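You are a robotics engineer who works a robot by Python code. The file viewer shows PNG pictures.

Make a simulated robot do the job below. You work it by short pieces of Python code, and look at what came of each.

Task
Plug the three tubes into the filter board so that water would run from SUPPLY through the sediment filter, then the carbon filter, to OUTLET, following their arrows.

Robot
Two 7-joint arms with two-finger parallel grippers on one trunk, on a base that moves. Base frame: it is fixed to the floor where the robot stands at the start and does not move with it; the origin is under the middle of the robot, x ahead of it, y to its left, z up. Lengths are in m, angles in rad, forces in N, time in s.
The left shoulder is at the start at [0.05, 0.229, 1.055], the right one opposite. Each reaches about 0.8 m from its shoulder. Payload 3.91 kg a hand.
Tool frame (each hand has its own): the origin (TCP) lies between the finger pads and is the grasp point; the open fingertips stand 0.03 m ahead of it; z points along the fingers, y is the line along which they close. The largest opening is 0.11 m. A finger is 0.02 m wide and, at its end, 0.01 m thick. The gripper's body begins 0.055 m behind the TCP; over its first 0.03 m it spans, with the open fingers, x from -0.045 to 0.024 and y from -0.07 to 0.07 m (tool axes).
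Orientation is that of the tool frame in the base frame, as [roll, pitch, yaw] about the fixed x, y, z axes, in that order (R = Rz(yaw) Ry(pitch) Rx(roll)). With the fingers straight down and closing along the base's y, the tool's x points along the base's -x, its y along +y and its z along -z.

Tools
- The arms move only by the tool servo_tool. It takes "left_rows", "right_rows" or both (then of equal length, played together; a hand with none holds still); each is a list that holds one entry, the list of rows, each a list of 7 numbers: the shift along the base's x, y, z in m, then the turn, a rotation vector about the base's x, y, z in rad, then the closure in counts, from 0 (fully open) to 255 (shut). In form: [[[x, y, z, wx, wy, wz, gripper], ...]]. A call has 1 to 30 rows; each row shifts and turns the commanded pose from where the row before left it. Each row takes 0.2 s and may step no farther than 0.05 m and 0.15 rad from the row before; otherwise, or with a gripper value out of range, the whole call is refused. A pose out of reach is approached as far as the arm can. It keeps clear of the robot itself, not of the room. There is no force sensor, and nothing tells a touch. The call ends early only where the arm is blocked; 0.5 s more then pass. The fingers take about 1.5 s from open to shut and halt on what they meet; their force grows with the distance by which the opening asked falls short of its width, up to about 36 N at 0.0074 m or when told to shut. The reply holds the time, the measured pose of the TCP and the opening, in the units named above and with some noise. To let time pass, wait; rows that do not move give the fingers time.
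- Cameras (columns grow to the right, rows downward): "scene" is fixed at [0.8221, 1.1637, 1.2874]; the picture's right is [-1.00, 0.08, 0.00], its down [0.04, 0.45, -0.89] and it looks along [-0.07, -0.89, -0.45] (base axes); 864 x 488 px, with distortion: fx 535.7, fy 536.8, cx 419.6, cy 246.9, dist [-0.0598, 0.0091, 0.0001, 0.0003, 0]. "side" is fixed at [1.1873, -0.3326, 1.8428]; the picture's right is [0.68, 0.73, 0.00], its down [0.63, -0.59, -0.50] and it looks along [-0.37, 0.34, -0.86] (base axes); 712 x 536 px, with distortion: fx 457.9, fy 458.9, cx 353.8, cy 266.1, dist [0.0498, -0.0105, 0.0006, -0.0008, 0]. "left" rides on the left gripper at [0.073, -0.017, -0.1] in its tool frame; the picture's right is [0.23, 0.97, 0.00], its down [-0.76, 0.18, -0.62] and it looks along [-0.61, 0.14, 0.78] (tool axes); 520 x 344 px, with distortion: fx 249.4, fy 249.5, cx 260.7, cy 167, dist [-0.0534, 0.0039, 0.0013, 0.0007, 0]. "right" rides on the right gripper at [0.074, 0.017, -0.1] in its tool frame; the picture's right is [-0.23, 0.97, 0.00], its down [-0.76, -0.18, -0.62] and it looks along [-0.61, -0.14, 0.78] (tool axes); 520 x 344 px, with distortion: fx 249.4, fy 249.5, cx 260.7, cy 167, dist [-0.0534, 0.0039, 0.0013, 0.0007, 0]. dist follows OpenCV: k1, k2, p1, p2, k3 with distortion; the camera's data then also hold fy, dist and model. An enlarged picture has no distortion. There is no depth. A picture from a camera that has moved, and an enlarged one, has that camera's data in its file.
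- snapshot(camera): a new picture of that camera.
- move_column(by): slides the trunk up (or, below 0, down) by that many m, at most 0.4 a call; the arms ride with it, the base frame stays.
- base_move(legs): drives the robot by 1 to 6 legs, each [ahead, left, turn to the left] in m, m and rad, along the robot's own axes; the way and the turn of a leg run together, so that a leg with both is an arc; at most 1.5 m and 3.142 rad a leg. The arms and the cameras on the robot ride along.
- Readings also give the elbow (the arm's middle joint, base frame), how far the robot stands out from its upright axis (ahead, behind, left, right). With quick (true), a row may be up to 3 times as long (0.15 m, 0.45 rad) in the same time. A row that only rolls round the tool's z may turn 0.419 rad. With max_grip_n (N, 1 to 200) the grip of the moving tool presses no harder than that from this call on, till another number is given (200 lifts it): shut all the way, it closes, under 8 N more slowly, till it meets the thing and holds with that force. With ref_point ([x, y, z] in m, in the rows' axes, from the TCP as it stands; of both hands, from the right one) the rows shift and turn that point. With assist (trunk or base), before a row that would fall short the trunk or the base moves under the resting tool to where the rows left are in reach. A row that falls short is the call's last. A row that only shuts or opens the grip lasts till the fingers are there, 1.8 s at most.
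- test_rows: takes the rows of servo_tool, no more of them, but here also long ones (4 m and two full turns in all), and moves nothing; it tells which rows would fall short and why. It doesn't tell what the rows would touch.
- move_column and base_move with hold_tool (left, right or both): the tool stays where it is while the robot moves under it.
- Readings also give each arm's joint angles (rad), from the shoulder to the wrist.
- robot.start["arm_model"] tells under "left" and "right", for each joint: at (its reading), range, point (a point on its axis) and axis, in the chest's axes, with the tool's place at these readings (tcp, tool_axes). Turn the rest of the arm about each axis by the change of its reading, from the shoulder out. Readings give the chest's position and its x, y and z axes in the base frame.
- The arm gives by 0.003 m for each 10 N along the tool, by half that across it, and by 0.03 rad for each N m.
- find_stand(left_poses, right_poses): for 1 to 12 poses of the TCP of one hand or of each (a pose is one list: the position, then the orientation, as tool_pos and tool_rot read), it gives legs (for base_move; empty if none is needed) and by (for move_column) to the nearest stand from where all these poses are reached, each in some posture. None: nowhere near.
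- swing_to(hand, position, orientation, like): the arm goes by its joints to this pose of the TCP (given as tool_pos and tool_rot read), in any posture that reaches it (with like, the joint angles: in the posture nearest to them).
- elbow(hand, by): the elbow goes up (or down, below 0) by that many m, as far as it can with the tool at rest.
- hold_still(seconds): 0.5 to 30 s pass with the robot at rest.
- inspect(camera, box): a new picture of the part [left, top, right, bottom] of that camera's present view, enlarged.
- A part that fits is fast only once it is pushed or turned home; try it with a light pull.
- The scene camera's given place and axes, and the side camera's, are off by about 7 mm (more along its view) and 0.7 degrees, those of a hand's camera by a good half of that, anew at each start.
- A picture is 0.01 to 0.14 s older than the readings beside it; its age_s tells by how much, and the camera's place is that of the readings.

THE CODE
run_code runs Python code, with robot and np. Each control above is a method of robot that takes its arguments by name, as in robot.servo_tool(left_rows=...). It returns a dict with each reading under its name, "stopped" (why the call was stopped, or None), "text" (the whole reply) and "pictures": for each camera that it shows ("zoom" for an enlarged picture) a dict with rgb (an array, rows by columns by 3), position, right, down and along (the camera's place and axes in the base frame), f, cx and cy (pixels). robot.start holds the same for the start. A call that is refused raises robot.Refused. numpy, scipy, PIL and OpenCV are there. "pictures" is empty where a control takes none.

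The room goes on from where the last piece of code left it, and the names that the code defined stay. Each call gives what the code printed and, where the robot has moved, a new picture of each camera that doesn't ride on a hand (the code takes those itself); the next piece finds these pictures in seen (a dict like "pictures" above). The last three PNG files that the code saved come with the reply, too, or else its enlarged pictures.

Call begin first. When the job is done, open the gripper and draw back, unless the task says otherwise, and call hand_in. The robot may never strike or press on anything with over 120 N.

Request:
begin()

```text
The code runs in /workdir/runs/start0.
time: 0.0
left_tool_pos: [0.3842, 0.1613, 1.0945]
left_tool_rot: [3.141, 0.002, -3.141]
left_opening: 0.1101
left_joint angles: [1.934, 0.686, -1.26, 1.798, -1.138, 2.011, -1.887]
left_elbow: [0.2824, 0.4105, 1.147]
right_tool_pos: [0.3354, -0.1056, 1.0733]
right_tool_rot: [3.142, -0.002, -3.14]
right_opening: 0.1102
right_joint angles: [1.806, 0.543, -1.112, 1.955, -1.127, 2.011, -1.581]
right_elbow: [0.3149, -0.3761, 1.1304]
trunk travel left (down, up): [-0.275, 0.228]
robot x, y, heading: [0.0021, -0.0036, -0.002]
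stands out: [0.429, 0.295, 0.478, 0.442]
chest position: [-0.0006, 0.0004, 1.0553]
chest axes: [[1.0, 0.0, 0.0], [0.0, 1.0, 0.0], [0.0, 0.0, 1.0]]
at 0 s; pictures: scene, side
```

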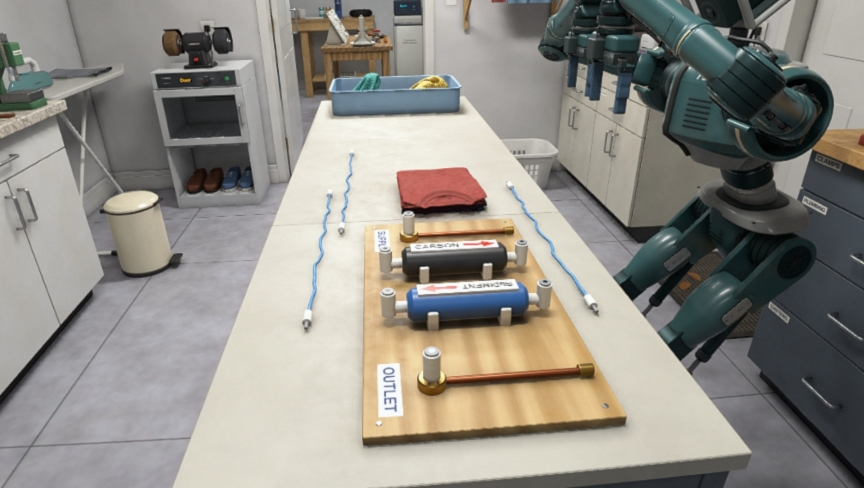

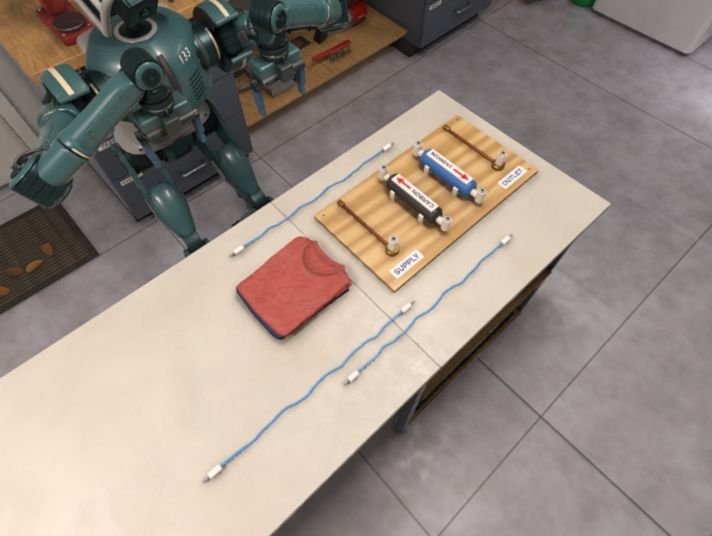

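```python
print(robot.start.keys())
for k,v in robot.start.items():
    if k not in('pictures','text'): print(k,v)
for k,v in robot.start['pictures'].items(): print(k,{a:b for a,b in v.items() if a!='rgb'})
r=robot.inspect(camera='scene',box=[340,190,640,450])
r=robot.inspect(camera='side',box=[300,90,560,310])
```

```text
dict_keys(['stopped', 'text', 'time', 'left_tool_pos', 'left_tool_rot', 'left_opening', 'left_joint angles', 'left_elbow', 'right_tool_pos', 'right_tool_rot', 'right_opening', 'right_joint angles', 'right_elbow', 'trunk travel left (down, up)', 'robot x, y, heading', 'stands out', 'chest position', 'chest axes', 'pictures', 'arm_model'])
stopped None
time 0.0
left_tool_pos [0.3842, 0.1613, 1.0945]
left_tool_rot [3.141, 0.002, -3.141]
left_opening 0.1101
left_joint angles [1.934, 0.686, -1.26, 1.798, -1.138, 2.011, -1.887]
left_elbow [0.2824, 0.4105, 1.147]
right_tool_pos [0.3354, -0.1056, 1.0733]
right_tool_rot [3.142, -0.002, -3.14]
right_opening 0.1102
right_joint angles [1.806, 0.543, -1.112, 1.955, -1.127, 2.011, -1.581]
right_elbow [0.3149, -0.3761, 1.1304]
trunk travel left (down, up) [-0.275, 0.228]
robot x, y, heading [0.0021, -0.0036, -0.002]
stands out [0.429, 0.295, 0.478, 0.442]
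chest position [-0.0006, 0.0004, 1.0553]
chest axes [[1.0, 0.0, 0.0], [0.0, 1.0, 0.0], [0.0, 0.0, 1.0]]
arm_model {'left': {'at': [1.93382, 0.68609, -1.26013, 1.79682, -1.13848, 2.00992, -1.88635], 'range': [[-1.15192, 2.96706], [-0.40143, 2.56563], [-2.56563, 2.56563], [0.03491, 2.51327], [-2.86234, 2.86234], [-2.00713, 2.00713], [-3.00197, 3.00197]], 'point': [[0.05, 0.1646, 0.0], [0.05, 0.229, 0.0], [0.1173, 0.2879, 0.0256], [0.2833, 0.4106, 0.0952], [0.3265, 0.3371, 0.1436], [0.3839, 0.1617, 0.2305], [0.384, 0.1617, 0.1755]], 'axis': [[0.0, -1.0, 0.0], [-0.3551, 0.0, 0.9348], [-0.7233, -0.6335, -0.2747], [0.5192, -0.2366, -0.8213], [-0.2815, 0.86, -0.4257], [0.9502, 0.3115, 0.0009], [-0.001, 0.0003, 1.0]], 'slides': [False, False, False, False, False, False, False], 'tcp': [0.3841, 0.1616, 0.0405], 'tool_axes': [[-1.0, -0.0012, -0.001], [-0.0012, 1.0, -0.0003], [0.001, -0.0003, -1.0]]}, 'right': {'at': [1.80711, 0.54367, -1.11125, 1.95459, -1.12731, 2.00992, -1.58162], 'range': [[-1.15192, 2.96706], [-0.40143, 2.56563], [-2.56563, 2.56563], [0.03491, 2.51327], [-2.86234, 2.86234], [-2.00713, 2.00713], [-3.00197, 3.00197]], 'point': [[0.05, -0.1646, 0.0], [0.05, -0.229, 0.0], [0.1274, -0.2771, 0.0186], [0.3149, -0.374, 0.0729], [0.3339, -0.291, 0.1215], [0.3359, -0.1064, 0.2083], [0.3359, -0.1063, 0.1533]], 'axis': [[0.0, -1.0, 0.0], [0.2342, 0.0, -0.9722], [0.832, -0.5172, 0.2004], [-0.4329, -0.3796, 0.8176], [0.01, 0.9049, 0.4254], [-0.9999, 0.0108, 0.0004], [-0.0004, 0.0002, -1.0]], 'slides': [False, False, False, False, False, False, False], 'tcp': [0.3358, -0.1063, 0.0183], 'tool_axes': [[-1.0, 0.0001, 0.0004], [0.0001, 1.0, 0.0002], [-0.0004, 0.0002, -1.0]]}}
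scene {'position': array([0.8221, 1.1637, 1.2874]), 'right': array([-0.9965,  0.0838,  0.    ]), 'down': array([ 0.0379,  0.4514, -0.8915]), 'along': array([-0.0747, -0.8884, -0.453 ]), 'f': 535.7, 'cx': 419.6, 'cy': 246.9, 'fy': 536.8, 'dist': array([-0.0598,  0.0091,  0.0001,  0.0003,  0.    ]), 'model': 'radial', 'age_s': 0.109}
right {'position': array([ 0.2618, -0.0891,  1.1732]), 'right': array([2.276e-01, 9.737e-01, 1.000e-04]), 'down': array([ 0.7616, -0.1781,  0.6231]), 'along': array([ 0.6068, -0.1417, -0.7821]), 'f': 249.4, 'cx': 260.7, 'cy': 167.0, 'fy': 249.5, 'dist': array([-0.0534,  0.0039,  0.0013,  0.0007,  0.    ]), 'model': 'radial', 'age_s': 0.024}
left {'position': array([0.31  , 0.1458, 1.1963]), 'right': array([-2.281e-01,  9.737e-01, -6.000e-04]), 'down': array([0.7608, 0.1787, 0.6239]), 'along': array([ 0.6075,  0.1418, -0.7815]), 'f': 249.4, 'cx': 260.7, 'cy': 167.0, 'fy': 249.5, 'dist': array([-0.0534,  0.0039,  0.0013,  0.0007,  0.    ]), 'model': 'radial', 'age_s': 0.041}
side {'position': array([ 1.1873, -0.3326,  1.8428]), 'right': array([0.6781, 0.735 , 0.    ]), 'down': array([ 0.6347, -0.5855, -0.5044]), 'along': array([-0.3707,  0.342 , -0.8635]), 'f': 457.9, 'cx': 353.8, 'cy': 266.1, 'fy': 458.9, 'dist': array([ 0.0498, -0.0105,  0.0006, -0.0008,  0.    ]), 'model': 'radial', 'age_s': 0.094}
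at 0 s; pictures: 002_zoom.png, 003_zoom.png
```

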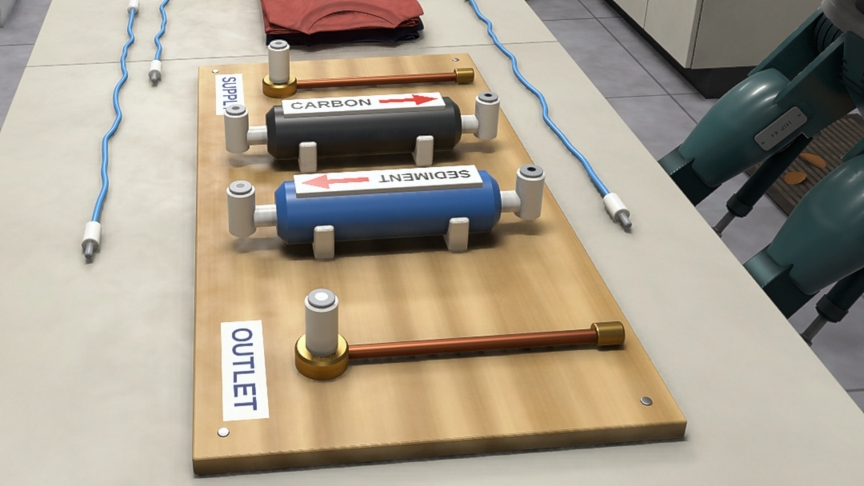

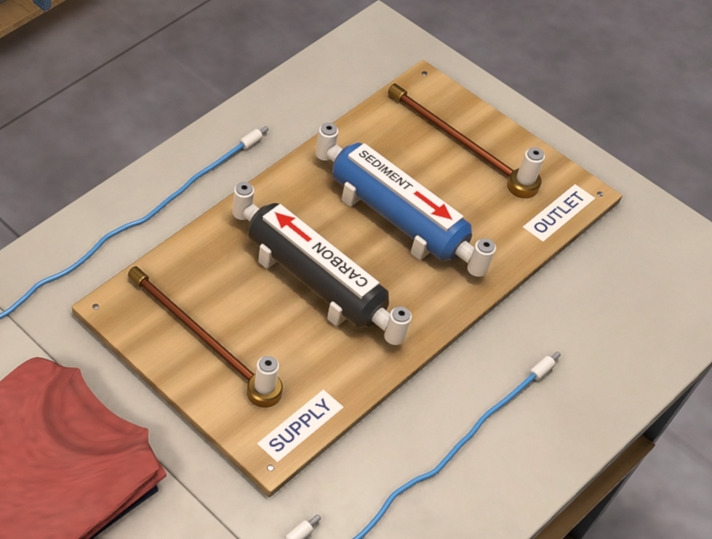

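```python
import cv2, PIL.Image as Image
from scipy.spatial.transform import Rotation as Rot
np.set_printoptions(precision=4,suppress=True)
def camK(p):
    return np.array([[p['f'],0,p['cx']],[0,p.get('fy',p['f']),p['cy']],[0,0,1.]])
def camR(p): return np.array([p['right'],p['down'],p['along']])
def ray(p,uv):
    d=p.get('dist',None)
    if d is None: d=np.zeros(5)
    n=cv2.undistortPoints(np.array([[uv]],float),camK(p),np.array(d,float))[0,0]
    v=camR(p).T@np.array([n[0],n[1],1.]); return np.array(p['position']),v/np.linalg.norm(v)
def proj(p,X):
    X=np.atleast_2d(np.array(X,float)); c=(X-p['position'])@camR(p).T
    d=p.get('dist',None)
    if d is None: d=np.zeros(5)
    return cv2.projectPoints(c,np.zeros(3),np.zeros(3),camK(p),np.array(d,float))[0][:,0]
def tri(obs):
    A=np.zeros((3,3));b=np.zeros(3)
    rs=[ray(p,uv) for p,uv in obs]
    for o,v in rs:
        M=np.eye(3)-np.outer(v,v);A+=M;b+=M@o
    X=np.linalg.solve(A,b)
    return X,[float(np.linalg.norm(np.cross(X-o,v))) for o,v in rs]
def onz(p,uv,z):
    o,v=ray(p,uv); return o+v*(z-o[2])/v[2]
def save(p,name,s=1):
    im=Image.fromarray(p['rgb'] if isinstance(p,dict) else p)
    if s!=1: im=im.resize((int(im.width*s),int(im.height*s)),Image.BICUBIC)
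    im.save(name)
S0=robot.start['pictures']
sc,sd=S0['scene'],S0['side']
pts={'supply':((408,213),(394,238)),'outlet':((431,352),(502,153)),'sed_in':((544,283),(419,143)),'sed_out':((387,291),(482,190)),'carb_in':((385,248),(446,218)),'carb_out':((522,242),(384,167)),
'A_left':((597,313),(393,144)),'A_right':((507,182),(231,255)),'B_left':((306,331),(512,235)),'B_right':((330,190),(345,384)),'C_left':((341,237),(413,301)),'C_right':((352,149),(203,481)),
'board_c1':((363,438),(538,170)),'board_c2':((626,417),(457,115)),'table_c':((751,454),(439,90))}
for k,(a,b) in pts.items():
    print(k,*tri([(sc,a),(sd,b)]))
z1=robot.inspect(camera='scene',box=[560,280,630,330])
z2=robot.inspect(camera='side',box=[380,280,440,330])
z3=robot.inspect(camera='scene',box=[400,335,470,400])
```

```text
supply [0.769  0.1881 0.8638] [0.0062516151472267805, 0.006251615147226709]
outlet [0.77   0.6259 0.8612] [0.008064257195369795, 0.008064257195369958]
sed_in [0.5812 0.4801 0.8646] [0.008470505681159715, 0.008470505681159795]
sed_out [0.8201 0.4764 0.8627] [0.0070180175877388685, 0.0070180175877387636]
carb_in [0.8178 0.3337 0.8628] [0.005516885357787727, 0.005516885357787653]
carb_out [0.5786 0.3394 0.865 ] [0.007747682731081098, 0.0077476827310809905]
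A_left [0.4859 0.4738 0.7983] [0.010593477564116618, 0.010593477564116428]
A_right [ 0.4876 -0.1366  0.8019] [0.005257675496507422, 0.0052576754965074045]
B_left [0.9502 0.4691 0.7923] [0.008673181616050152, 0.008673181616050173]
B_right [ 0.9485 -0.1448  0.7929] [0.004806605763722502, 0.004806605763722379]
C_left [0.9078 0.1261 0.7879] [0.0046865518870042085, 0.004686551887004214]
C_right [ 0.9001 -0.4913  0.7976] [0.003046908313977075, 0.0030469083139769847]
board_c1 [0.8595 0.7048 0.8021] [0.00941475123277066, 0.009414751232770942]
board_c2 [0.5419 0.7082 0.8074] [0.011265666785807453, 0.011265666785807623]
table_c [0.4131 0.7692 0.7949] [0.011301994652415222, 0.01130199465241521]
at 0 s; pictures: 004_zoom.png, 005_zoom.png, 006_zoom.png
```

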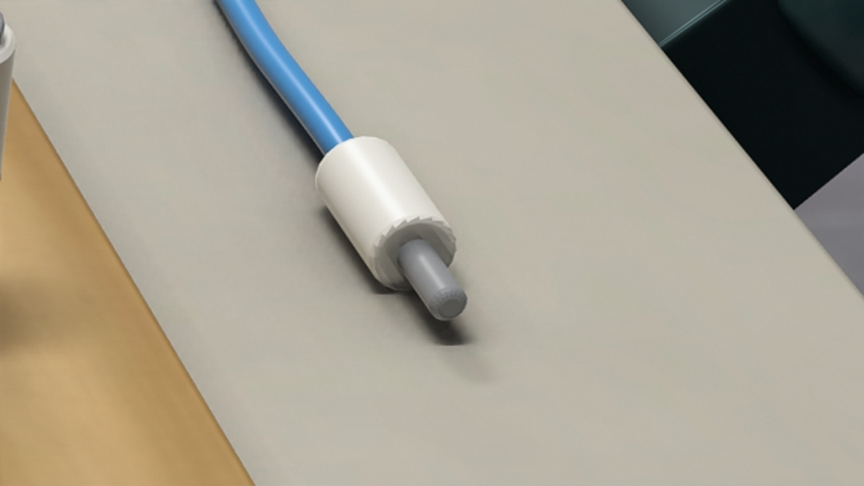

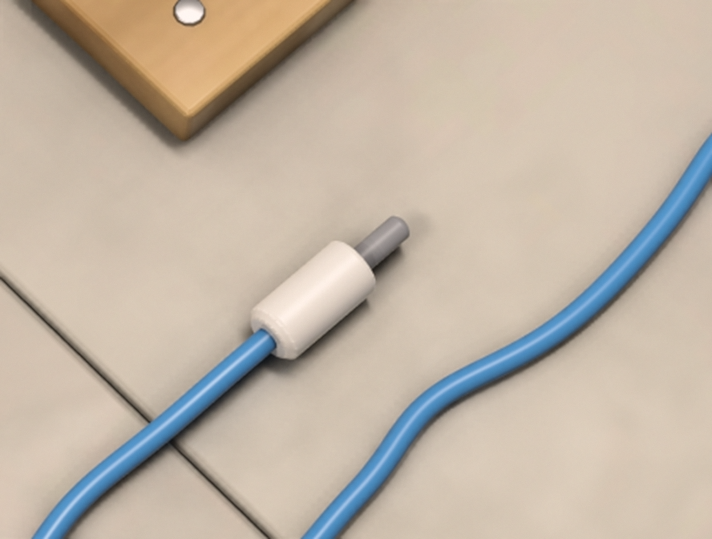

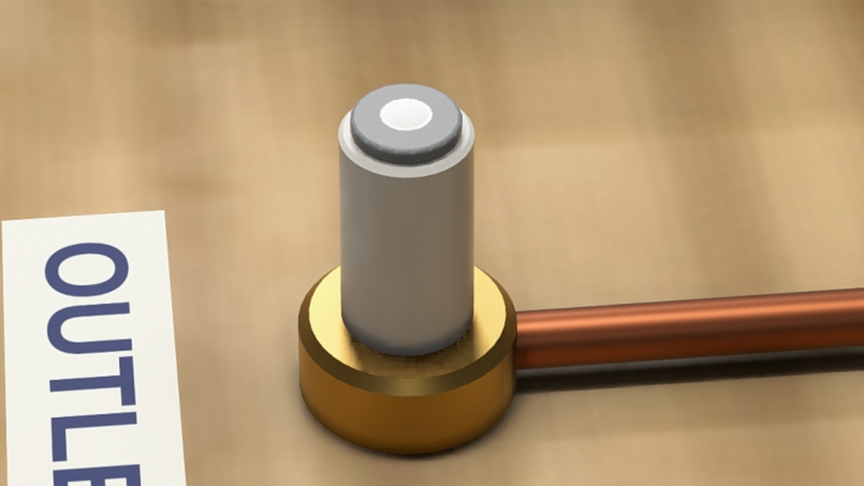

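```python
z1=robot.inspect(camera='scene',box=[560,120,864,488])
z2=robot.inspect(camera='side',box=[80,80,340,300])
l=robot.snapshot(camera='left')['pictures']['left']; r=robot.snapshot(camera='right')['pictures']['right']
save(np.hstack([l['rgb'],r['rgb']]),'h.png',1.5)
save(z1['pictures']['zoom'],'z1.png');save(z2['pictures']['zoom'],'z2.png')
def Rtool(z,x):
    z=np.array(z,float);z/=np.linalg.norm(z);x=np.array(x,float);x-=z*(x@z);x/=np.linalg.norm(x)
    return np.column_stack([x,np.cross(z,x),z])
def rpy(R): return Rot.from_matrix(R).as_euler('xyz').tolist()
def Rm(e): return Rot.from_euler('xyz',e).as_matrix()
RpL=Rtool([0,1,-1],[0,1,1]);RpR=Rtool([0,-1,-1],[0,-1,1]);Rins=Rtool([1,0,-1],[-1,0,-1])
for nm,h,p,R in [('A_left','left',[.486,.43,.82],RpL),('B_left','left',[.95,.43,.82],RpL),('A_right','right',[.486,-.09,.82],RpR),('sed_out','left',[.8,.476,.91],Rins)]:
    print(nm,robot.find_stand(**{h+'_poses':[p+rpy(R)]})['text'])
```

```text
A_left legs: []
by: 0.0
B_left legs: [[1.2, -0.3, 0.0]]
by: -0.2
A_right legs: [[0.075, 0.0, 0.0]]
by: 0.0
sed_out legs: [[0.075, 0.075, 0.0], [0.0, 0.0, -0.524]]
by: 0.0
at 0 s; pictures: scene, side, h.png, z1.png, z2.png
```

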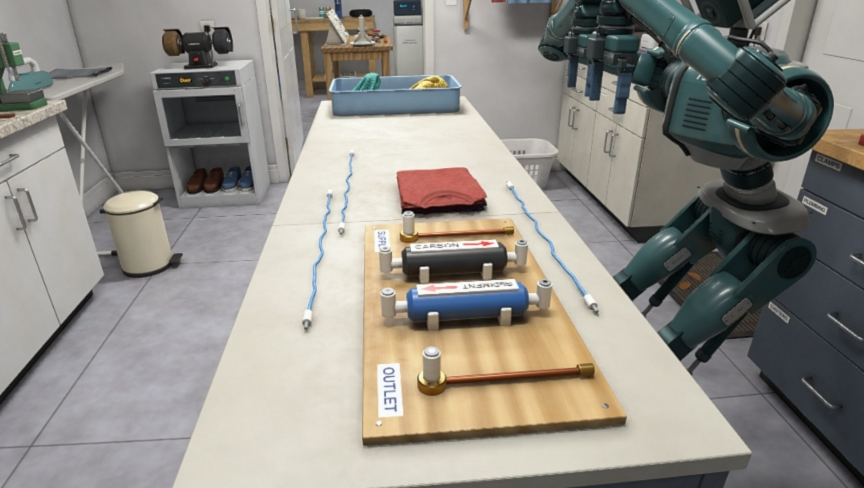

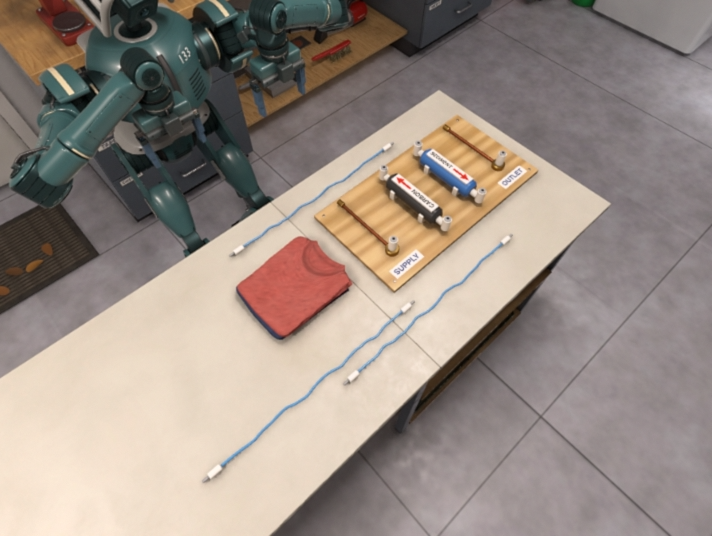

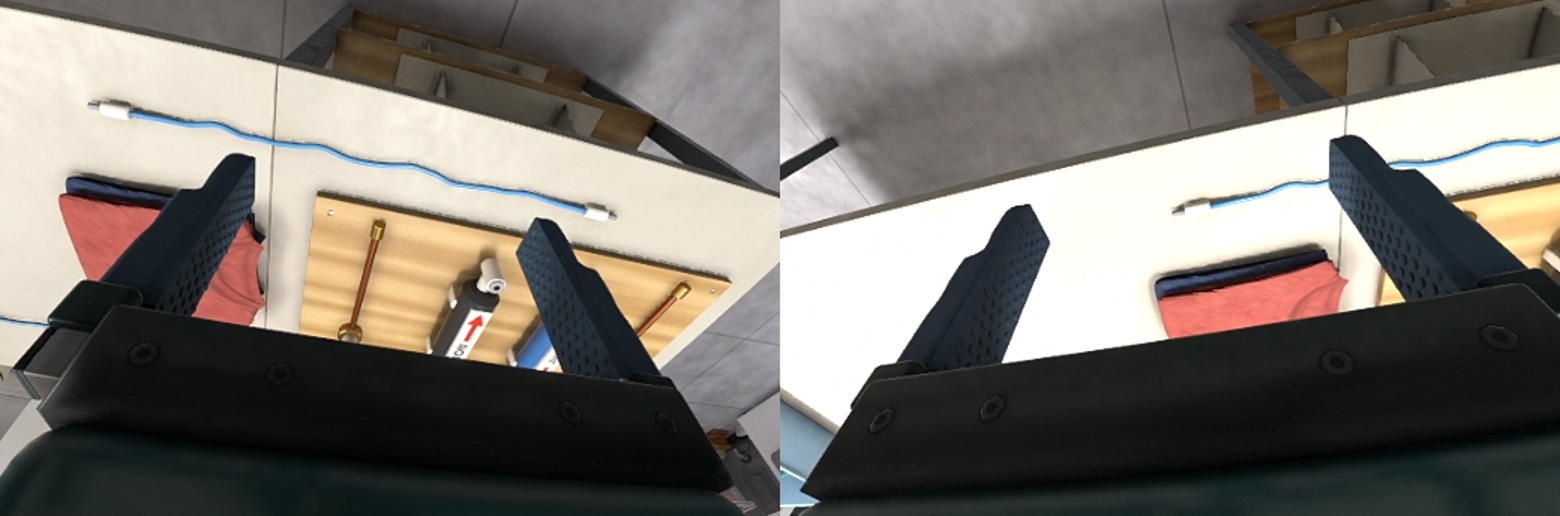

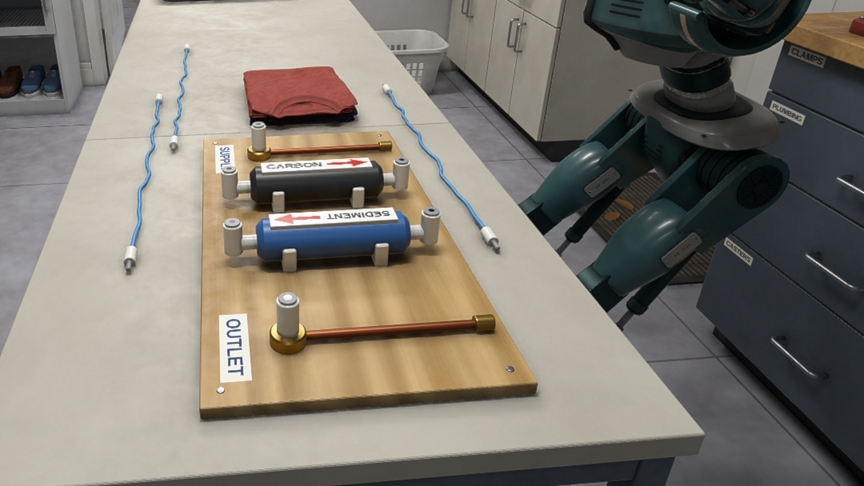

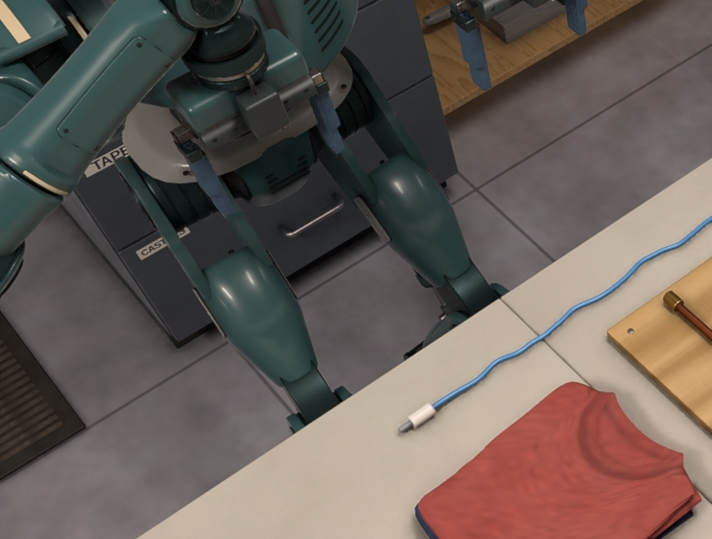

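```python
for nm,uv in [('fridge corner',(688,54)),('fridge l',(594,10)),('cab',(410,55)),('cab2',(490,12)),('drawer corner',(137,220)),('drawer corner2',(247,157)),('side br',(711,535)),('side r',(711,200)),('side b',(300,535)),('leg',(398,432))]:
    print(nm,onz(sd,uv,0))
for nm,uv in [('cab far',(95,290)),('cab far2',(0,400)),('bin',(150,275)),('drawer',(748,388)),('drawer2',(863,487))]:
    print(nm,onz(sc,uv,0))
print('table corners',onz(sd,(610,204),.79),onz(sd,(439,90),.79),onz(sd,(442,366),.79),onz(sd,(273,203),.79))
AM=robot.start['arm_model']
def fk(h,q,full=False):
    m=AM[h];R=np.eye(3);t=np.zeros(3);P=[];Ax=[]
    for i in range(7):
        a=np.array(m['axis'][i]);a=a/np.linalg.norm(a);p=np.array(m['point'][i])
        P.append(R@p+t);Ax.append(R@a)
        Ri=Rot.from_rotvec(a*(q[i]-m['at'][i])).as_matrix()
        t=t+R@(p-Ri@p);R=R@Ri
    pos=R@np.array(m['tcp'])+t;Rt=R@np.array(m['tool_axes']).T
    return (pos,Rt,np.array(P),np.array(Ax)) if full else (pos,Rt)
print(fk('left',robot.start['left_joint angles'],True))
q=np.array(AM['left']['at']);q[3]=0.035;_,_,P,_=fk('left',q,True);print(np.linalg.norm(P[5]-P[1]))
z=robot.inspect(camera='left',box=[170,0,520,130]);save(z['pictures']['zoom'],'z1.png')
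```

```text
fridge corner [0.6819 2.9314 0.    ]
fridge l [0.0308 2.9215 0.    ]
cab [-0.4918  1.6981 -0.    ]
cab2 [-0.4344  2.4113  0.    ]
drawer corner [-0.5145 -0.205  -0.    ]
drawer corner2 [-0.4918  0.4351  0.    ]
side br [1.9886 0.5741 0.    ]
side r [1.3184 1.9566 0.    ]
side b [ 1.0544 -0.4604  0.    ]
leg [1.05   0.0244 0.    ]
cab far [ 2.1584 -1.0464  0.    ]
cab far2 [ 2.1674 -0.3116  0.    ]
bin [ 1.9459 -1.1705  0.    ]
drawer [-0.4612 -0.1618  0.    ]
drawer2 [-0.5417  0.2735  0.    ]
table corners [1.08   0.7598 0.79  ] [0.4234 0.7663 0.79  ] [1.0758 0.0528 0.79  ] [0.4224 0.0557 0.79  ]
(array([0.3837, 0.1617, 0.0405]), array([[-1.    ,  0.0007,  0.0008],
       [ 0.0007,  1.    ,  0.0011],
       [-0.0008,  0.0011, -1.    ]]), array([[0.05  , 0.1646, 0.    ],
       [0.05  , 0.229 , 0.    ],
       [0.1173, 0.2879, 0.0256],
       [0.2833, 0.4106, 0.0952],
       [0.3264, 0.337 , 0.1436],
       [0.3836, 0.1615, 0.2305],
       [0.3836, 0.1616, 0.1755]]), array([[ 0.    , -1.    ,  0.    ],
       [-0.3553,  0.    ,  0.9348],
       [-0.7233, -0.6334, -0.2749],
       [ 0.5194, -0.2367, -0.8211],
       [-0.2803,  0.8605, -0.4254],
       [ 0.9506,  0.3103,  0.0012],
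       [-0.0008, -0.0011,  1.    ]]))
0.6105204185536661
at 0 s; pictures: z1.png
```

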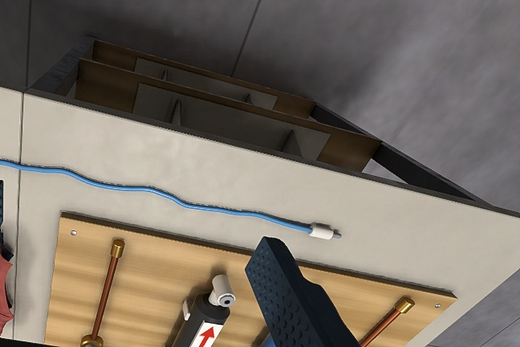

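```python
import time
ST={}
GRIP={'left':0,'right':0}
def upd(r):
    for k,v in r.items():
        if k not in('pictures','text'): ST[k]=v
    if r.get('stopped'): print('STOPPED',r['stopped'])
    return r
def read(n=1):
    P={'left':[],'right':[]};Q={'left':[],'right':[]}
    for i in range(n):
        r=upd(robot.hold_still(seconds=0.5))
        for h in P: P[h].append(r[h+'_tool_pos']);Q[h].append(r[h+'_tool_rot'])
    return {h:(np.mean(P[h],0),Rot.from_euler('xyz',Q[h]).mean().as_matrix(),np.std(P[h],0)) for h in P}
x=read(6);print(x)
r=robot.snapshot(camera='left');print(r['text'],r.keys())
r=robot.inspect(camera='left',box=[200,100,290,160]);print(r['text'],{a:b for a,b in r['pictures']['zoom'].items() if a!='rgb'},r['pictures']['zoom']['rgb'].shape)
```

```text
{'left': (array([0.3842, 0.1613, 1.0945]), array([[-1.    , -0.0006,  0.002 ],
       [-0.0006,  1.    ,  0.0006],
       [-0.002 ,  0.0006, -1.    ]]), array([0., 0., 0.])), 'right': (array([ 0.3354, -0.1056,  1.0733]), array([[-1.    , -0.0016, -0.002 ],
       [-0.0016,  1.    , -0.0004],
       [ 0.002 , -0.0004, -1.    ]]), array([0., 0., 0.]))}
taken dict_keys(['stopped', 'text', 'taken', 'pictures'])
5.73 times; it has an f, cx and cy of its own {'position': array([0.31  , 0.1458, 1.1963]), 'right': array([-0.2281,  0.9737, -0.0007]), 'down': array([0.7608, 0.1787, 0.6239]), 'along': array([ 0.6075,  0.1418, -0.7815]), 'f': 1428.0, 'cx': 351.1, 'cy': 386.6, 'age_s': 0.03} (347, 520, 3)
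at 3 s; pictures: scene, side, 024_zoom.png
```

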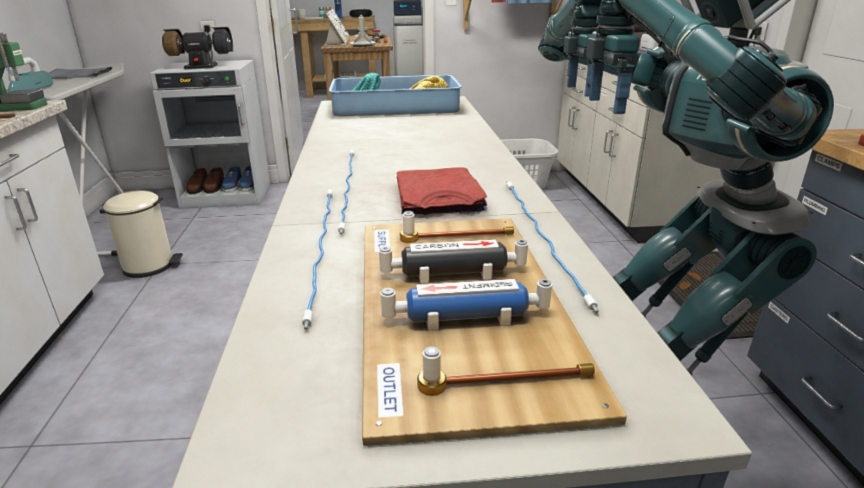

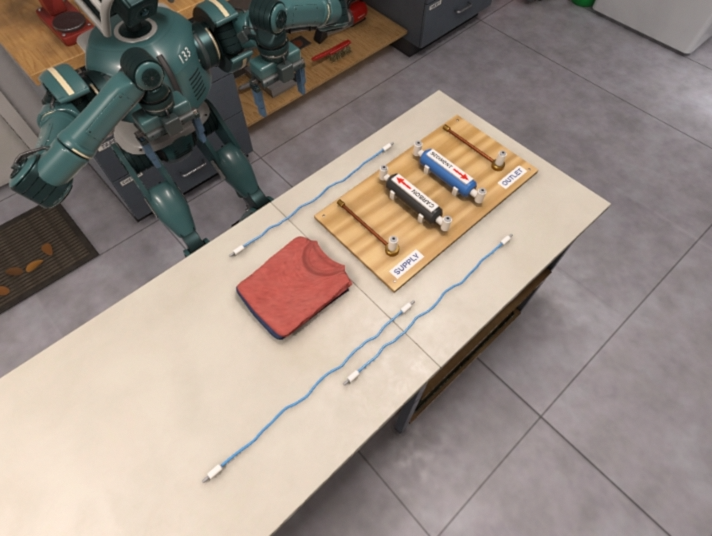

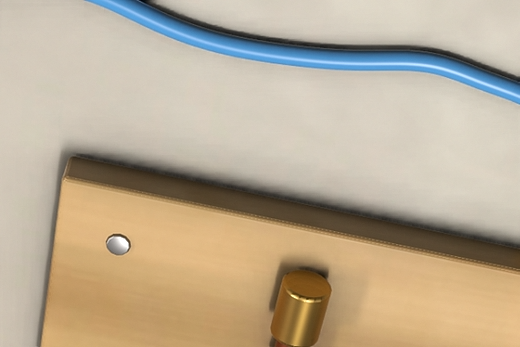

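```python
from scipy.optimize import least_squares
def Rz(a): return Rot.from_euler('z',a).as_matrix()
def ik(h,pos,R,base,zc,n=25,seed=0,q0=None):
    Rb=Rz(base[2]);p=Rb.T@(np.array(pos)-np.array([base[0],base[1],zc]));Rr=Rb.T@R
    rg=np.array(AM[h]['range']);rng=np.random.default_rng(seed);out=[]
    def f(q):
        a,b=fk(h,q);return np.r_[a-p,0.2*Rot.from_matrix(b@Rr.T).as_rotvec()]
    for i in range(n):
        s=np.clip(q0,rg[:,0]+1e-3,rg[:,1]-1e-3) if (q0 is not None and i==0) else rng.uniform(rg[:,0],rg[:,1])
        o=least_squares(f,s,bounds=(rg[:,0],rg[:,1]),max_nfev=40)
        if o.cost<1e-7:
            q=o.x;m=np.min(np.minimum(q-rg[:,0],rg[:,1]-q));el=fk(h,q,True)[2][3]
            out.append((m,q,el))
    out.sort(key=lambda t:-t[0]);return out
t=time.time()
for nm,h,p,R,b in [('A_left','left',[.486,.419,.818],RpL,(0.05,.17,0)),('A_right','right',[.486,-.08,.818],RpR,(0.05,.17,0)),('outlet','left',[.75,.626,.90],Rins,(0.13,.48,0)),('carb_out','right',[.56,.34,.90],Rins,(0.13,.48,0))]:
    print(nm)
    for m,q,el in ik(h,p,R,b,1.055,n=10,q0=AM[h]['at']): print('  %.2f'%m,np.round(q,2),np.round(el,2))
print(time.time()-t)
```

```text
A_left
  0.01 [ 1.57  0.55 -1.9   1.78 -1.9   1.99  2.79] [ 0.32  0.38 -0.01]
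  0.01 [ 0.39 -0.39 -0.04  1.78 -1.28 -1.95 -2.05] [ 0.18  0.11 -0.26]
A_right
  0.03 [ 0.39 -0.37 -0.06  1.78 -1.26 -1.97 -2.04] [ 0.18 -0.12 -0.26]
  0.00 [ 1.56  0.56 -1.88  1.78 -1.91  2.    2.79] [ 0.32 -0.38 -0.01]
outlet
  0.51 [ 1.47  0.62 -1.49  1.65 -2.36  1.21 -1.99] [ 0.31  0.39 -0.03]
carb_out
  0.13 [ 0.86  0.65 -0.92  2.39  0.46 -1.86  1.15] [ 0.25 -0.4  -0.16]
  0.13 [ 2.28  0.53 -2.39  2.39 -2.31  1.08 -1.06] [ 0.27 -0.37  0.17]
  0.00 [-0.93  2.56  0.82  2.39  0.83 -1.14  2.02] [ 0.27 -0.39  0.15]
10.68562912940979
at 3 s; pictures: none, as the robot has not moved
```

```python
for nm,h,p,R,b,zc in [('A_left','right',[.486,.419,.818],RpL,(0.05,.45,0),1.055),('A_left up','right',[.486,.419,.95],RpL,(0.05,.45,0),1.055),('carb_out','right',[.555,.34,.90],Rins,(0.05,.45,0),1.055),('carb_out','right',[.555,.34,.90],Rins,(0.0,.45,0),1.1),('A_right','left',[.486,-.08,.818],RpR,(0.05,-.1,0),1.055)]:
    print(nm)
    for m,q,el in ik(h,p,R,b,zc,n=4,q0=AM[h]['at']): print('  %.2f'%m,np.round(q,2),np.round(el,2))
CMD={h:[np.array(ST[h+'_tool_pos']),Rm(ST[h+'_tool_rot'])] for h in('left','right')}
def meas(h): return np.array(ST[h+'_tool_pos']),Rm(ST[h+'_tool_rot'])
def sync():
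    for h in CMD: CMD[h]=list(meas(h))
def mkrows(h,pos,R,step=0.04,rstep=0.12,n=None,start=None):
    p0,R0=CMD[h] if start is None else start
    pos=p0 if pos is None else np.array(pos,float);R=R0 if R is None else R
    d=pos-p0;w=Rot.from_matrix(R@R0.T).as_rotvec()
    if n is None: n=max(1,int(np.ceil(max(np.linalg.norm(d)/step,np.linalg.norm(w)/rstep))))
    return [list(map(float,np.r_[d/n,w/n]))+[GRIP[h]] for i in range(n)],pos,R
def test(h,wps):
    rows=[];s=CMD[h]
    for p,R in wps:
        r,p,R=mkrows(h,p,R,n=2,start=s);rows+=r;s=(p,R)
    print(robot.test_rows(**{h+'_rows':[rows]})['text'])
def go(h,pos=None,R=None,step=0.04,rstep=0.12,v=True,**kw):
    rows,pos,R=mkrows(h,pos,R,step,rstep)
    for i in range(0,len(rows),30):
        r=upd(robot.servo_tool(**{h+'_rows':[rows[i:i+30]]},**kw))
        if r['stopped']: print(r['text']);break
    p,Rr=meas(h);e=p-pos;er=Rot.from_matrix(Rr@R.T).as_rotvec()
    CMD[h]=[pos,R]
    if r['stopped']: CMD[h]=[p,Rr]
    if v or r['stopped']: print(h,'at',p,'err mm',np.round(e*1e3,1),'rot err',np.round(er,3),'open',ST[h+'_opening'],'q',np.round(ST[h+'_joint angles'],2),'chest z',ST['chest position'][2])
    return r
def rel(h,d,**kw): return go(h,CMD[h][0]+np.array(d,float),None,**kw)
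def grip(h,c,n=1,**kw):
    GRIP[h]=c
    r=upd(robot.servo_tool(**{h+'_rows':[[[0,0,0,0,0,0,c]]*n]},**kw));print(h,'opening',ST[h+'_opening']);return r
def base_to(x,y,th,**kw):
    bx,by,bt=ST['robot x, y, heading'];d=Rz(bt).T@np.array([x-bx,y-by,0]);dt=(th-bt+np.pi)%(2*np.pi)-np.pi
    legs=[]
    if np.linalg.norm(d)>0.004: legs.append([float(d[0]),float(d[1]),0.])
    if abs(dt)>0.01: legs.append([0.,0.,float(dt)])
    if not legs: return
    r=upd(robot.base_move(legs=legs,**kw));sync();print('base',ST['robot x, y, heading'],'stands out',ST['stands out']);return r
def snap(c): return robot.snapshot(camera=c)['pictures'][c]
def zoom(c,box): return robot.inspect(camera=c,box=[int(round(b)) for b in box])['pictures']['zoom']
SZ={'scene':(864,488),'side':(712,536),'left':(520,344),'right':(520,344)}
base_to(0.0,0.45,0)
print(ST)
l=snap('left');r=snap('right');save(np.hstack([l['rgb'],r['rgb']]),'h.png',1.5)
```

```text
A_left
A_left up
  0.20 [ 2.26  0.55 -2.36  1.88 -0.23  0.56 -1.21] [ 0.27 -0.38  0.16]
carb_out
  0.15 [ 2.25  0.35 -2.42  2.08  0.94 -0.9   2.  ] [ 0.29 -0.32  0.18]
carb_out
  0.46 [ 1.83  0.5  -2.1   1.87  0.8  -1.06  1.71] [ 0.32 -0.36  0.06]
A_right
  0.69 [ 1.3   0.71 -1.56  1.82 -1.36  0.78 -0.65] [ 0.29  0.41 -0.07]
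base [-0.0021, 0.4446, 0.001] stands out [0.429, 0.295, 0.479, 0.441]
{'stopped': None, 'time': 7.3, 'left_tool_pos': [0.3815, 0.6068, 1.0946], 'left_tool_rot': [-3.14, 0.002, -3.141], 'left_opening': 0.1101, 'left_joint angles': [1.934, 0.686, -1.26, 1.798, -1.138, 2.009, -1.887], 'left_elbow': [0.283, 0.8556, 1.1509], 'right_tool_pos': [0.3336, 0.3398, 1.0722], 'right_tool_rot': [3.142, -0.002, -3.14], 'right_opening': 0.1102, 'right_joint angles': [1.808, 0.543, -1.112, 1.955, -1.127, 2.011, -1.581], 'right_elbow': [0.3119, 0.0691, 1.1275], 'trunk travel left (down, up)': [-0.275, 0.228], 'robot x, y, heading': [-0.0021, 0.4446, 0.001], 'stands out': [0.429, 0.295, 0.479, 0.441], 'chest position': [-0.0024, 0.4463, 1.0542], 'chest axes': [[1.0, 0.0, 0.0], [0.0, 1.0, -0.0004], [0.0, 0.0004, 1.0]]}
at 7 s; pictures: scene, side, h.png
```

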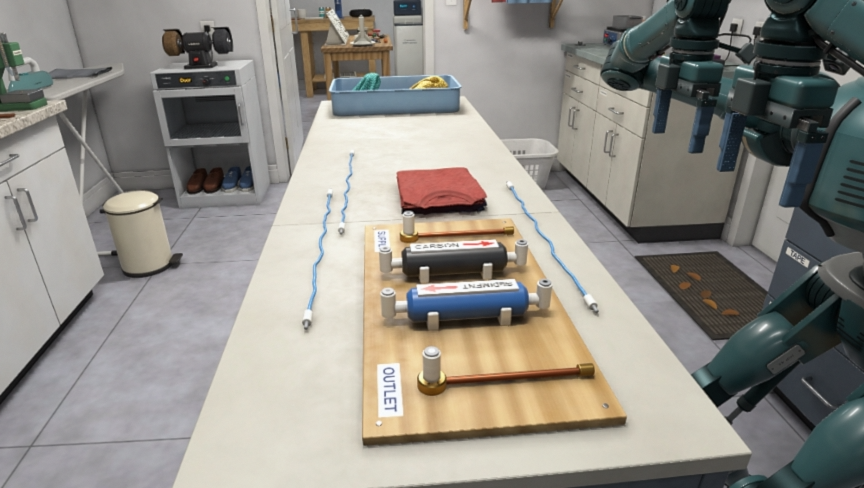

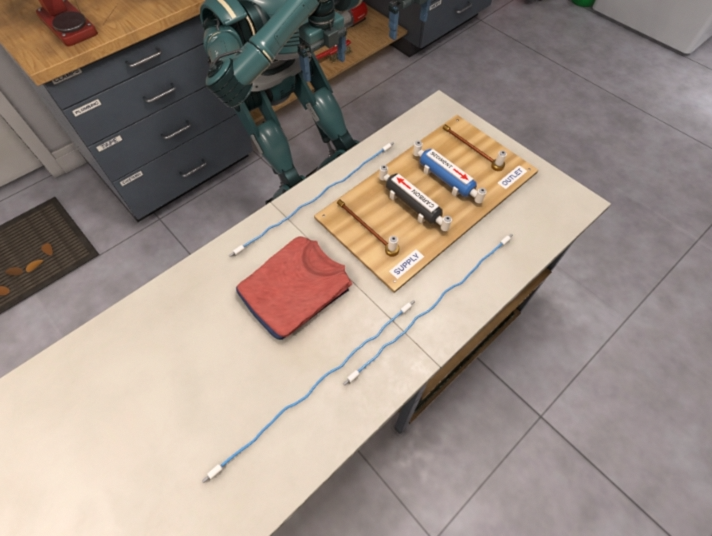

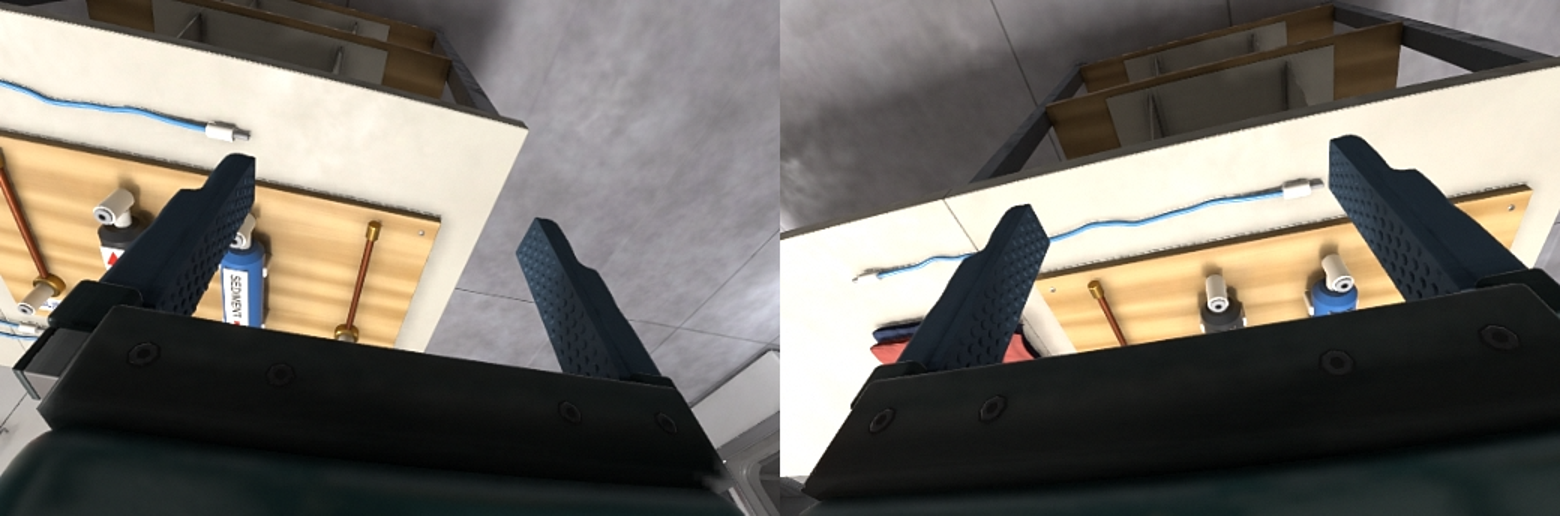

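```python
LM={'supply':[0.769,0.1881,0.863],'outlet':[0.77,0.6259,0.863],'sed_in':[0.5812,0.4801,0.863],'sed_out':[0.8201,0.4764,0.863],'carb_in':[0.8178,0.3337,0.863],'carb_out':[0.5786,0.3394,0.863]}
LM={k:np.array(v) for k,v in LM.items()}
def zoom_at(c,X,p=None,mag=6):
    if p is None: p=snap(c)
    u,v=proj(p,X)[0];W,H=SZ[c];w,h=W/mag/2,H/mag/2
    u=np.clip(u,w,W-w);v=np.clip(v,h,H-h)
    z=zoom(c,[u-w,v-h,u+w,v+h]);z['cam']=c
    if c in('left','right'): z['tool']=meas(c)
    return z
def crop(z,uv,half,out=300):
    M=np.array([[out/(2*half),0,out/2-uv[0]*out/(2*half)],[0,out/(2*half),out/2-uv[1]*out/(2*half)]])
    return cv2.warpAffine(z['rgb'],M,(out,out),flags=cv2.INTER_CUBIC)
def montage(ims,cols=6):
    while len(ims)%cols: ims=ims+[np.zeros_like(ims[0])]
    return np.vstack([np.hstack(ims[i:i+cols]) for i in range(0,len(ims),cols)])
FZ={}
ims=[]
for c in('scene','side'):
    for k,X in LM.items():
        z=zoom_at(c,X,S0[c]);FZ[c,k]=z
        d=np.linalg.norm(X-z['position']);ims.append(crop(z,proj(z,X)[0],0.025*z['f']/d,250))
save(montage(ims),'m.png')
```

```text
at 7 s; pictures: m.png
```

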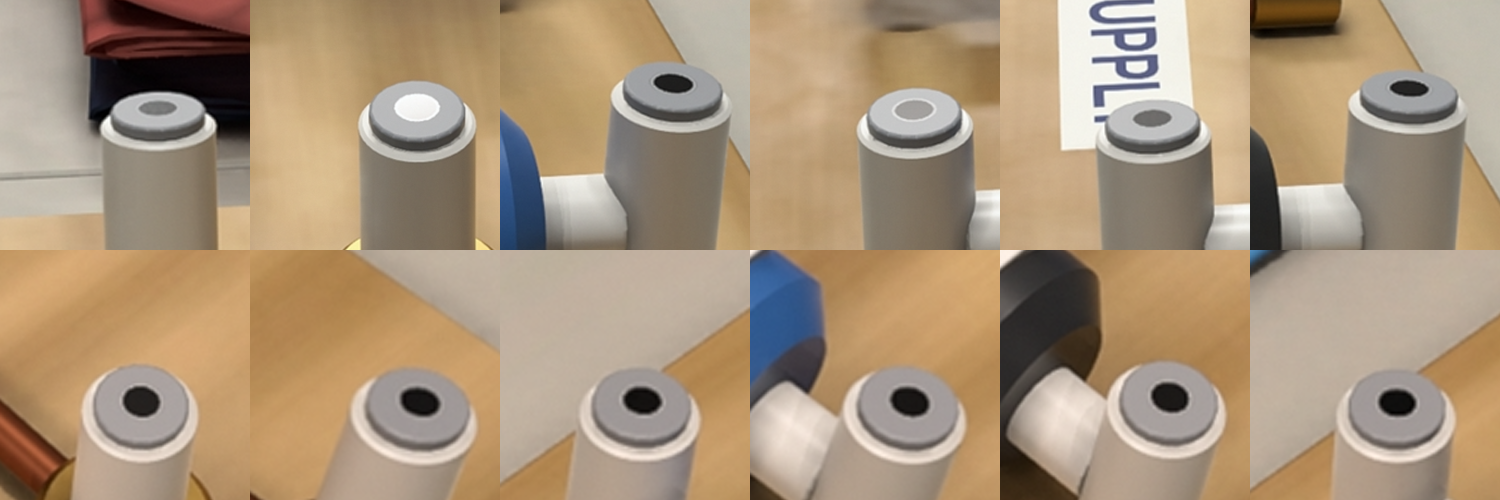

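```python
from scipy.ndimage import map_coordinates,gaussian_filter
def find_hole(z,X,srch=0.016,r=0.0038):
    g=z['rgb'].astype(float).mean(2);d=np.linalg.norm(X-z['position']);s=z['f']/d
    g=gaussian_filter(g,max(0.7,0.00015*s))
    th=np.linspace(0,2*np.pi,36,endpoint=False);C=np.c_[np.cos(th),np.sin(th),0*th]
    c0=proj(z,X)[0];e=lambda rr:proj(z,X+rr*C)-c0
    ei,eo,er,er2=e(r-0.0007),e(r+0.0007),e(0.006),e(0.0075)
    def score(U):
        f=lambda E:map_coordinates(g,[U[:,None,1]+E[None,:,1],U[:,None,0]+E[None,:,0]],order=1,mode='nearest')
        a,b,c,dd=f(ei),f(eo),f(er),f(er2)
        return np.abs((b-a).mean(1))-1.0*(b-a).std(1)-1.0*np.hstack([c,dd]).std(1)
    R_=srch*s;st=max(1,0.0003*s)
    gx=np.arange(-R_,R_,st);U=c0+np.stack(np.meshgrid(gx,gx),-1).reshape(-1,2)
    sc_=score(U);u=U[np.argmax(sc_)];best=sc_.max()
    for it in range(3):   # centroid of the disc
        ring=np.median(map_coordinates(g,[u[1]+er[:,1],u[0]+er[:,0]],order=1,mode='nearest'))
        q=np.linspace(-0.0055,0.0055,45);G=np.stack(np.meshgrid(q,q),-1).reshape(-1,2);G=G[np.linalg.norm(G,axis=1)<0.0055]
        E=proj(z,X+np.c_[G,0*G[:,0]])-c0+u
        val=np.abs(map_coordinates(g,[E[:,1],E[:,0]],order=1,mode='nearest')-ring)
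        w=np.clip((val/np.percentile(val,75)-0.3)/0.4,0,1);u=(E*w[:,None]).sum(0)/w.sum()
    return u,best
OBS=[]
def mark(z,u,X,out=150,half=0.016):
    d=np.linalg.norm(X-z['position']);im=crop(z,u,half*z['f']/d,out).copy();cv2.drawMarker(im,(out//2,out//2),(255,0,0),cv2.MARKER_CROSS,8,1);return im
ims=[]
for (c,k),z in FZ.items():
    u,b=find_hole(z,LM[k]);OBS.append(dict(cam=c,lm=k,z={a:v for a,v in z.items() if a!='rgb'},u=u,score=b,view=c));ims.append(mark(z,u,LM[k]));print(c,k,u,round(b,1))
def collect(h,tag):
    p=snap(h);out=[]
    for k,X in LM.items():
        if (X-p['position'])@p['along']<0.05: continue
        u=proj(p,X)[0]
        if not(25<u[0]<495 and 20<u[1]<235): continue
        d=np.linalg.norm(X-p['position'])
        z=zoom_at(h,X,p,mag=min(6,max(2,d*16)));u,b=find_hole(z,X,srch=0.012)
        if b>15:
            OBS.append(dict(cam=h,lm=k,z={a:v for a,v in z.items() if a!='rgb'},u=u,score=b,view=tag));out.append(mark(z,u,X))
        print(tag,k,round(b,1),end='; ')
    print();return out,p
ims+=collect('right','r0')[0]+collect('left','l0')[0]
save(montage(ims,8),'m.png')
base_to(0.08,0.45,0)
test('right',[([0.55,0.36,1.07],None),([0.55,0.40,1.02],Rins),([0.486,.40,.95],RpL),([.486,.419,.818],RpL)])
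```

```text
scene supply [452.2771 233.7281] 40.2
scene outlet [470.2221 226.1372] 25.1
scene sed_in [465.1874 210.8651] 101.1
scene sed_out [460.6647 229.0658] 41.6
scene carb_in [451.1198 237.9993] 63.0
scene carb_out [452.7567 217.1034] 89.6
side supply [362.523  281.0003] 106.6
side outlet [375.1105 280.5841] 84.4
side sed_in [361.4496 277.8169] 93.7
side sed_out [372.2513 279.2384] 98.1
side carb_in [376.1543 279.6494] 103.3
side carb_out [364.428  277.7722] 96.7
r0 sed_in -7.9; r0 carb_out -5.6; 
l0 outlet -0.1; l0 sed_in -7.5; l0 carb_in -0.8; l0 carb_out -3.3; 
base [0.0725, 0.4529, 0.003] stands out [0.429, 0.295, 0.478, 0.442]
every row is in reach
at 9 s; pictures: scene, side, m.png
```

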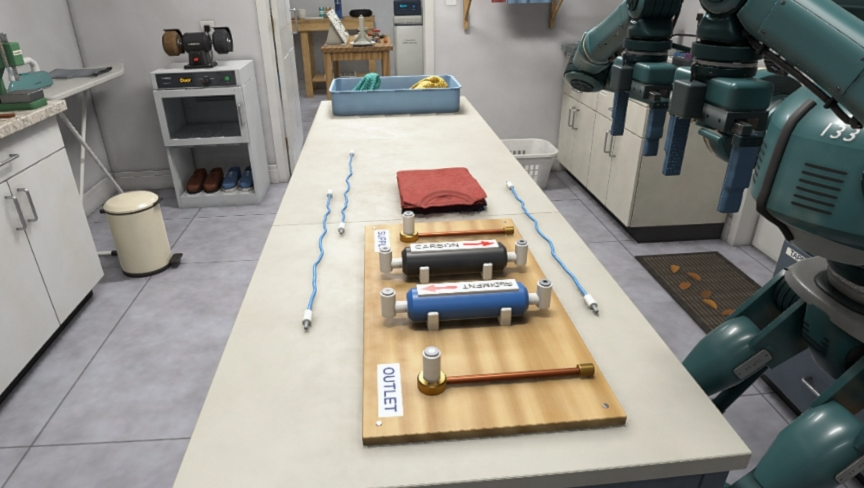

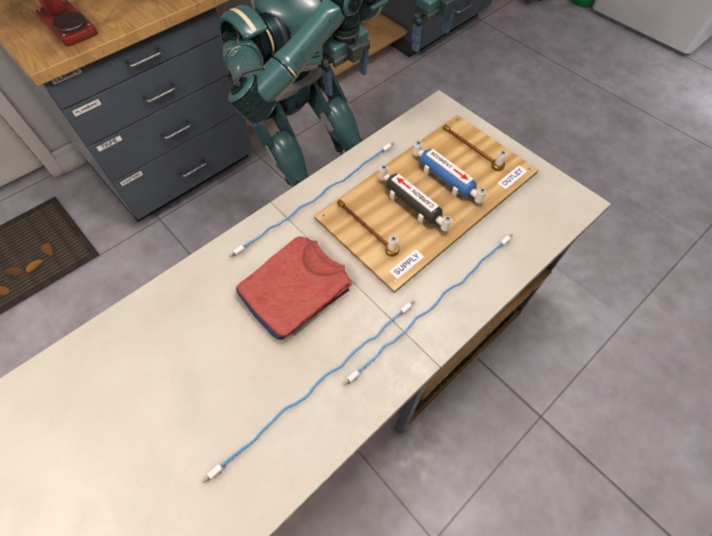

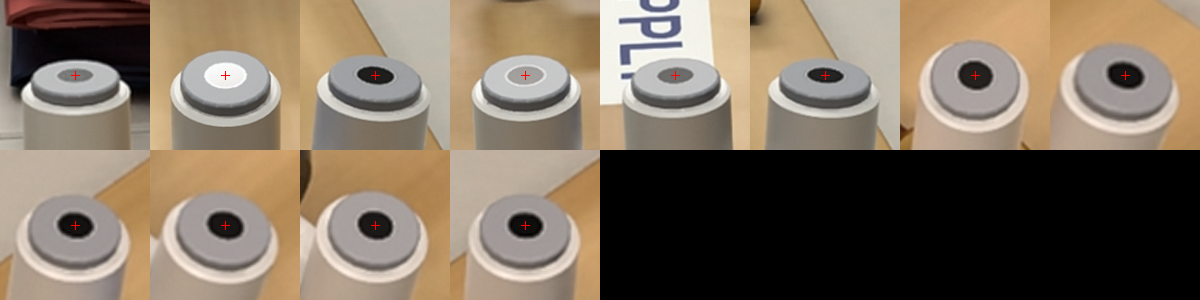

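```python
ims=[]
for h in('left','right'):
    p=snap(h);im=p['rgb'].copy()
    for k,X in LM.items():
        u=proj(p,X)[0]
        if abs(u).max()<2000: cv2.drawMarker(im,(int(u[0]),int(u[1])),(255,0,0),cv2.MARKER_CROSS,8,1)
    ims.append(im)
save(np.hstack(ims),'h.png',1.5)
for k in LM:
    print(k,*tri([(o['z'],o['u']) for o in OBS if o['lm']==k]))
```

```text
supply [0.7685 0.1864 0.8632] [0.006634546553576377, 0.00663454655357652]
outlet [0.7705 0.6269 0.8642] [0.009136740501160302, 0.009136740501160276]
sed_in [0.5797 0.4785 0.8665] [0.00887497509852409, 0.008874975098524187]
sed_out [0.8202 0.4763 0.8635] [0.008230562867917096, 0.008230562867917011]
carb_in [0.8195 0.3363 0.8633] [0.007428918472280849, 0.0074289184722806404]
carb_out [0.579  0.3383 0.8661] [0.008013557219341674, 0.008013557219341704]
at 9 s; pictures: h.png
```

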